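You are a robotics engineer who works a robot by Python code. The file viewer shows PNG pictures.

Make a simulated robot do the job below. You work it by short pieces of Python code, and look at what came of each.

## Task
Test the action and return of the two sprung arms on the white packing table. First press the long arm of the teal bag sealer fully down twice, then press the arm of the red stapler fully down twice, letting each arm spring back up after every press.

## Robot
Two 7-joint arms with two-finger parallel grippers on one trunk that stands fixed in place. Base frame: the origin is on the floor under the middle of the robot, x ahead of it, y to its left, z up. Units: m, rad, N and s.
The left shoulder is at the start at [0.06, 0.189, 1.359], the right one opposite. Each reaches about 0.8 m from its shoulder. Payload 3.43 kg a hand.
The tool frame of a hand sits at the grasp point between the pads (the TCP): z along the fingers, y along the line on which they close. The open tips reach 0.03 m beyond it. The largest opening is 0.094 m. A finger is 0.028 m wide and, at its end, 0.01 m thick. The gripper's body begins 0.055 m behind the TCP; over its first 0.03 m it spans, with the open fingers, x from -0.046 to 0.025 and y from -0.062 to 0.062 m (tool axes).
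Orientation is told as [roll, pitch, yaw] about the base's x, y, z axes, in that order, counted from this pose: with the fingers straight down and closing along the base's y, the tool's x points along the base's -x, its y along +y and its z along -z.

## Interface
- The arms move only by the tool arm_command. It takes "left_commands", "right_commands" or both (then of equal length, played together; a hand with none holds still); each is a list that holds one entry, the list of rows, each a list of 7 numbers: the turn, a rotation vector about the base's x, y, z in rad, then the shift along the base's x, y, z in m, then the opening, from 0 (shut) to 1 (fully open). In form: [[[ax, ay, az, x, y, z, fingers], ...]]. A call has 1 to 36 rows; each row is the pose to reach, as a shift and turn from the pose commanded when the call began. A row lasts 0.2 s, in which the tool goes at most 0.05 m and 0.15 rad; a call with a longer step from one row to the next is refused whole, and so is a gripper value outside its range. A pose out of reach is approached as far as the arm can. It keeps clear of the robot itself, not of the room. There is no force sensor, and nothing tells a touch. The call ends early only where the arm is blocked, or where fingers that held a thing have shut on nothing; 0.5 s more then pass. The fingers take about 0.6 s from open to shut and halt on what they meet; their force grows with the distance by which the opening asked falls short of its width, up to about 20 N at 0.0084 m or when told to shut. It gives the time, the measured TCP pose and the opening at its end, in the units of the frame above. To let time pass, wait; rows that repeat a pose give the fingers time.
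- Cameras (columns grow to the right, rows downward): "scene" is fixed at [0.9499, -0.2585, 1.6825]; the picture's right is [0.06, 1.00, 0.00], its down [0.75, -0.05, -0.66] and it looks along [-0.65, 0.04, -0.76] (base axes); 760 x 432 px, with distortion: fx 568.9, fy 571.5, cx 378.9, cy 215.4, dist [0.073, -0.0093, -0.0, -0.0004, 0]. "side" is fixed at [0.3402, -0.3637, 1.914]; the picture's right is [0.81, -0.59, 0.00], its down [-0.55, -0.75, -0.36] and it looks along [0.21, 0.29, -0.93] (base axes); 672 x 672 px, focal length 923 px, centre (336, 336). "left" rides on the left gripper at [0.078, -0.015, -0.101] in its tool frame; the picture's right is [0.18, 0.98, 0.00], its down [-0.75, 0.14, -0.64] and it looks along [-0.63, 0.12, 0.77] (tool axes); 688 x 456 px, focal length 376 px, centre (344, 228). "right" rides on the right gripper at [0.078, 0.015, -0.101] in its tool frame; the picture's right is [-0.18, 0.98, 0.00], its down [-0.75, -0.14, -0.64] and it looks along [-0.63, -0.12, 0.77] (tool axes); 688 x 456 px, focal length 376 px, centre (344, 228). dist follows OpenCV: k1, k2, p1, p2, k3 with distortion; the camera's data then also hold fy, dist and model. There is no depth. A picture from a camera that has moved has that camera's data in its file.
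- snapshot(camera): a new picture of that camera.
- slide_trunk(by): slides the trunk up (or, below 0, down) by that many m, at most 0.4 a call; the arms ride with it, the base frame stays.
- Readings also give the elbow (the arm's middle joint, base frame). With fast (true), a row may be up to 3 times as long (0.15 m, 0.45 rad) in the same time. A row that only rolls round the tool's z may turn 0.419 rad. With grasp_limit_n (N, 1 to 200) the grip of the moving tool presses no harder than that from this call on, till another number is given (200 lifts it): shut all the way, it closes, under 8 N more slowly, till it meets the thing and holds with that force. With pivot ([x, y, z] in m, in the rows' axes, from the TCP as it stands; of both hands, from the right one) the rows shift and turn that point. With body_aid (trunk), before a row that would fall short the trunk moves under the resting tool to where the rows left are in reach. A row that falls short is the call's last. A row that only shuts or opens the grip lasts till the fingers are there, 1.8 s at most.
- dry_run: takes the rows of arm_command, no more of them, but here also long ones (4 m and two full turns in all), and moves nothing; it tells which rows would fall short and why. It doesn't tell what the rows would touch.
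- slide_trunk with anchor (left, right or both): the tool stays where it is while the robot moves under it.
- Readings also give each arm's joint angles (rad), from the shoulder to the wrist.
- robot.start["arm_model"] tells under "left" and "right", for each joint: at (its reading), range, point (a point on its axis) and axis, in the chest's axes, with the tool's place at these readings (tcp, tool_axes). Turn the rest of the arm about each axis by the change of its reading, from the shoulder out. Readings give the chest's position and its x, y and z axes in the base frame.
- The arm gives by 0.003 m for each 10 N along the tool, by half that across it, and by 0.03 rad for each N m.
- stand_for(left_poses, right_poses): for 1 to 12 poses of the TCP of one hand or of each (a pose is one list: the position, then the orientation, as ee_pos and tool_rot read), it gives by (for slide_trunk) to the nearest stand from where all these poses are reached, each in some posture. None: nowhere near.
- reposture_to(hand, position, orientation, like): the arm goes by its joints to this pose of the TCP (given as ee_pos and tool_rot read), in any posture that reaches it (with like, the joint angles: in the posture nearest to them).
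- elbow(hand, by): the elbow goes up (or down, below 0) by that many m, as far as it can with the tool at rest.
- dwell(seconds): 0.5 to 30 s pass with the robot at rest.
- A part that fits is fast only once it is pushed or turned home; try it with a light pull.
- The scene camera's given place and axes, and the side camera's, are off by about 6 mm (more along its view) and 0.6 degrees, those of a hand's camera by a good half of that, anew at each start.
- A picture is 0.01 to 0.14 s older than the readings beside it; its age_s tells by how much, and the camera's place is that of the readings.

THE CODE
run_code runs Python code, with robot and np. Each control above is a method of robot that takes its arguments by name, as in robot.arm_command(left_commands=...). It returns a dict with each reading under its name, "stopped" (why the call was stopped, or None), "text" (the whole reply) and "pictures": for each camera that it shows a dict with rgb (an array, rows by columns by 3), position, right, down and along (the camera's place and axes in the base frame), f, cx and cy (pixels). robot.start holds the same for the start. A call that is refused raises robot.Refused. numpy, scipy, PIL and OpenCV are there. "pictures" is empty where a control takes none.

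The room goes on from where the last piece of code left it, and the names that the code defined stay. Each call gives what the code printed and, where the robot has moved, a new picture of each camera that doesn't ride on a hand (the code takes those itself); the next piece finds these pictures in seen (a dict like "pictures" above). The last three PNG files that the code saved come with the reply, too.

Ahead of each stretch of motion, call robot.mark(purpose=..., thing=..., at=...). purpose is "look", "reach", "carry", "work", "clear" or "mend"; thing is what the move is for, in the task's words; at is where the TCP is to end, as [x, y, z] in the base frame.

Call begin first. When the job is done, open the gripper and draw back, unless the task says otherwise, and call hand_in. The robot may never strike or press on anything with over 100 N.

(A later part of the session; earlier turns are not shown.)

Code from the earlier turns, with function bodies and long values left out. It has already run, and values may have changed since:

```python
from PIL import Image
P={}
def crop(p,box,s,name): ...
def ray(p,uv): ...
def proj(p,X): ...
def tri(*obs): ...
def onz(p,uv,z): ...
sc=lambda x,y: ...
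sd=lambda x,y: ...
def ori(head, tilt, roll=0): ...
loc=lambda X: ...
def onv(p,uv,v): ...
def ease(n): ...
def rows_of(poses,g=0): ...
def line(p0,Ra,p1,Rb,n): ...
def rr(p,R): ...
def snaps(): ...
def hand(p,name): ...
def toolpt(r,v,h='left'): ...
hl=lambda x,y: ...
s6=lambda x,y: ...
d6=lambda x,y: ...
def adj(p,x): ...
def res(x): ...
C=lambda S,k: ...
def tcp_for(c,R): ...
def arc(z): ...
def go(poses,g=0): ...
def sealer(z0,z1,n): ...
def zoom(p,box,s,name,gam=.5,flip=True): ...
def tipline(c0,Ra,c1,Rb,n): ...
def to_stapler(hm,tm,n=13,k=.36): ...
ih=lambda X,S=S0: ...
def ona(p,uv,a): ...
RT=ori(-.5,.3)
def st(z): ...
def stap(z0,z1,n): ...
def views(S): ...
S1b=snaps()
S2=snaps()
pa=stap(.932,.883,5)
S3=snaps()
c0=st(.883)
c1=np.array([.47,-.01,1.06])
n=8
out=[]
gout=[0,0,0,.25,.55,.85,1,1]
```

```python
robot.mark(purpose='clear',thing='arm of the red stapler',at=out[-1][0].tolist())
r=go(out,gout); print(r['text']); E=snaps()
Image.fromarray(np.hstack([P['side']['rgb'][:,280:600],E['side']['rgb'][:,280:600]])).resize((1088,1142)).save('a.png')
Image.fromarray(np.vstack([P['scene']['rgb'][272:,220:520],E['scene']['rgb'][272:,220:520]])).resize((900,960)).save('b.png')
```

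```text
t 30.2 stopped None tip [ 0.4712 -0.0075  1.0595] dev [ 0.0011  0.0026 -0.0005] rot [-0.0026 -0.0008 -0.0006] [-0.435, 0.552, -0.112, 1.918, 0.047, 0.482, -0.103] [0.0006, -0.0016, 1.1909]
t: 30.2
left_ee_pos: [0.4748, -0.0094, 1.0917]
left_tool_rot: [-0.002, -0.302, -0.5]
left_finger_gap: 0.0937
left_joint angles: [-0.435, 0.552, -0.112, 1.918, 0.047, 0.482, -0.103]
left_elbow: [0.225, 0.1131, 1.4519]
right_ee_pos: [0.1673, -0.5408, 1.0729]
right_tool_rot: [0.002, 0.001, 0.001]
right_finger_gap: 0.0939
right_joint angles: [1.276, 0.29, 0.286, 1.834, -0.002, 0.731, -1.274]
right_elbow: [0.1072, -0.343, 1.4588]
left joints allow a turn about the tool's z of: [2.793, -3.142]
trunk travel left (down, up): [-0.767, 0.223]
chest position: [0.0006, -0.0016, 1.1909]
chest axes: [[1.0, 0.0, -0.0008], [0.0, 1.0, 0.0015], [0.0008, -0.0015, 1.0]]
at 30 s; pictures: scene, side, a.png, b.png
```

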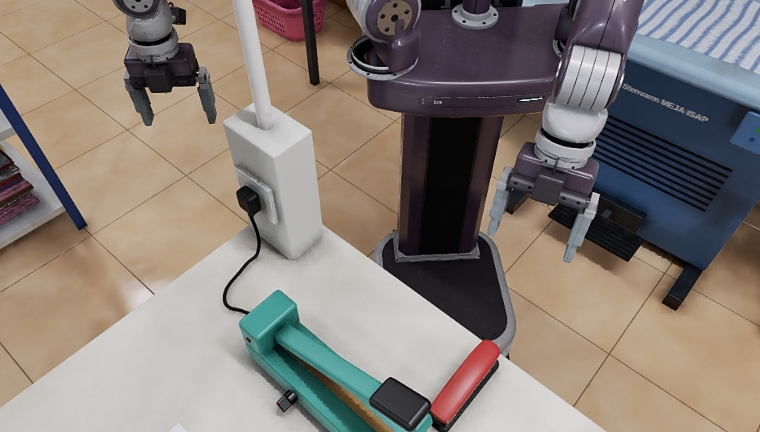

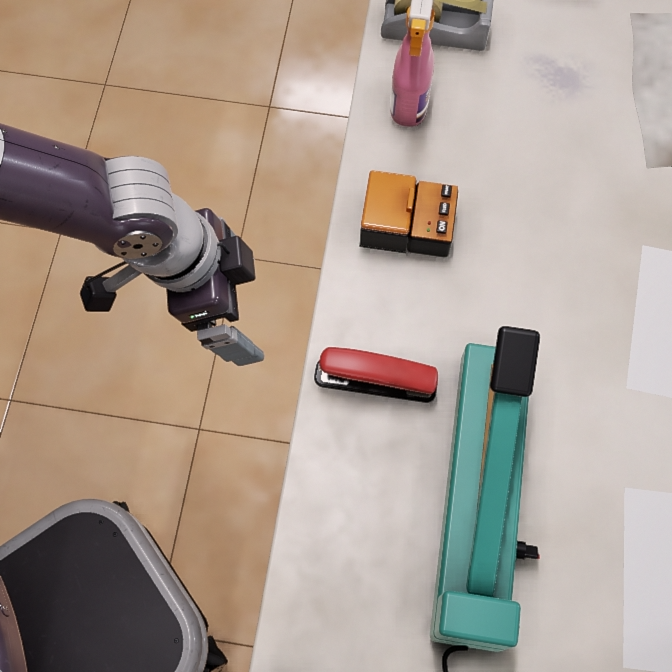

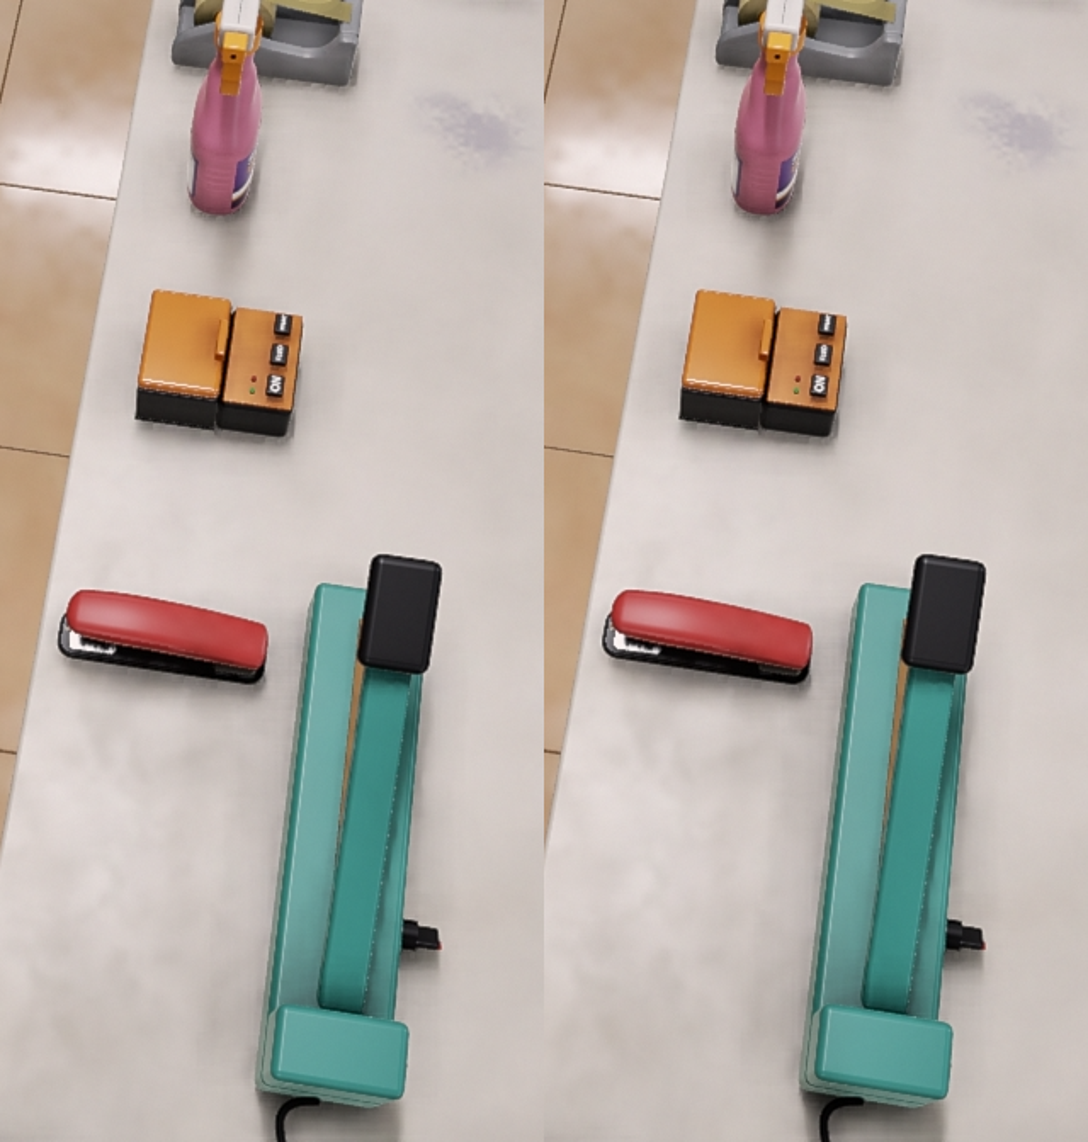

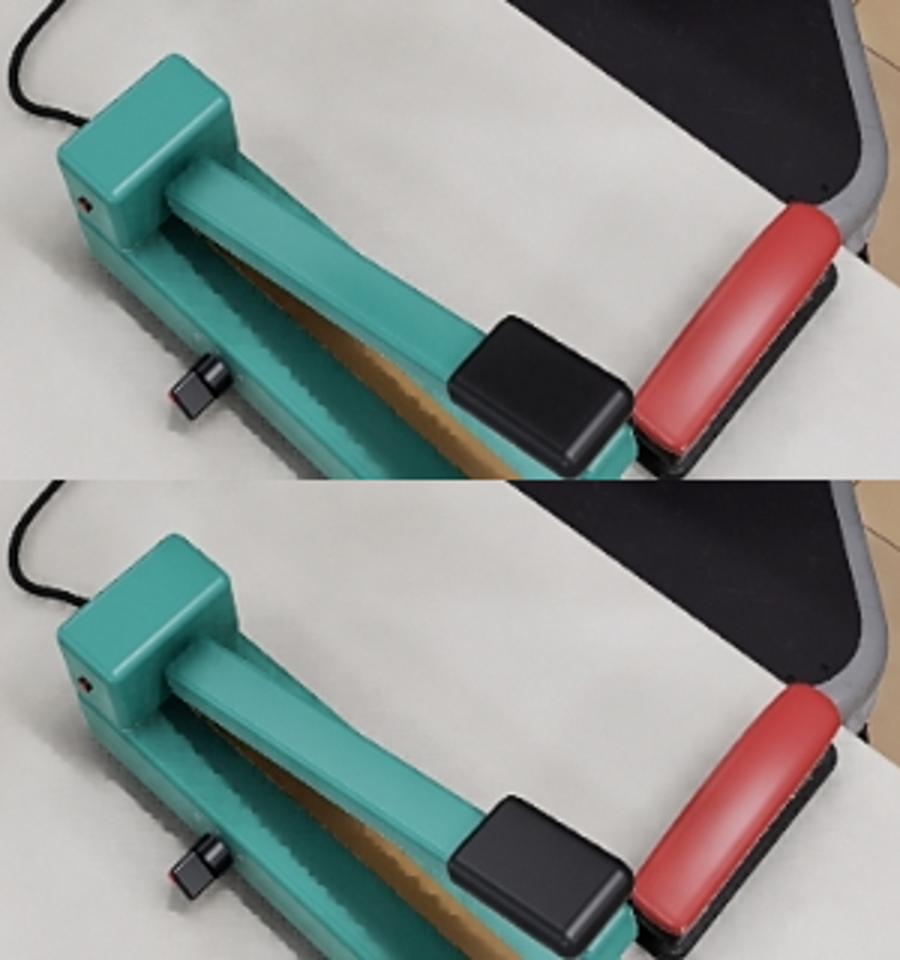

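Request:
hand_in()

```text
Handed in.
```

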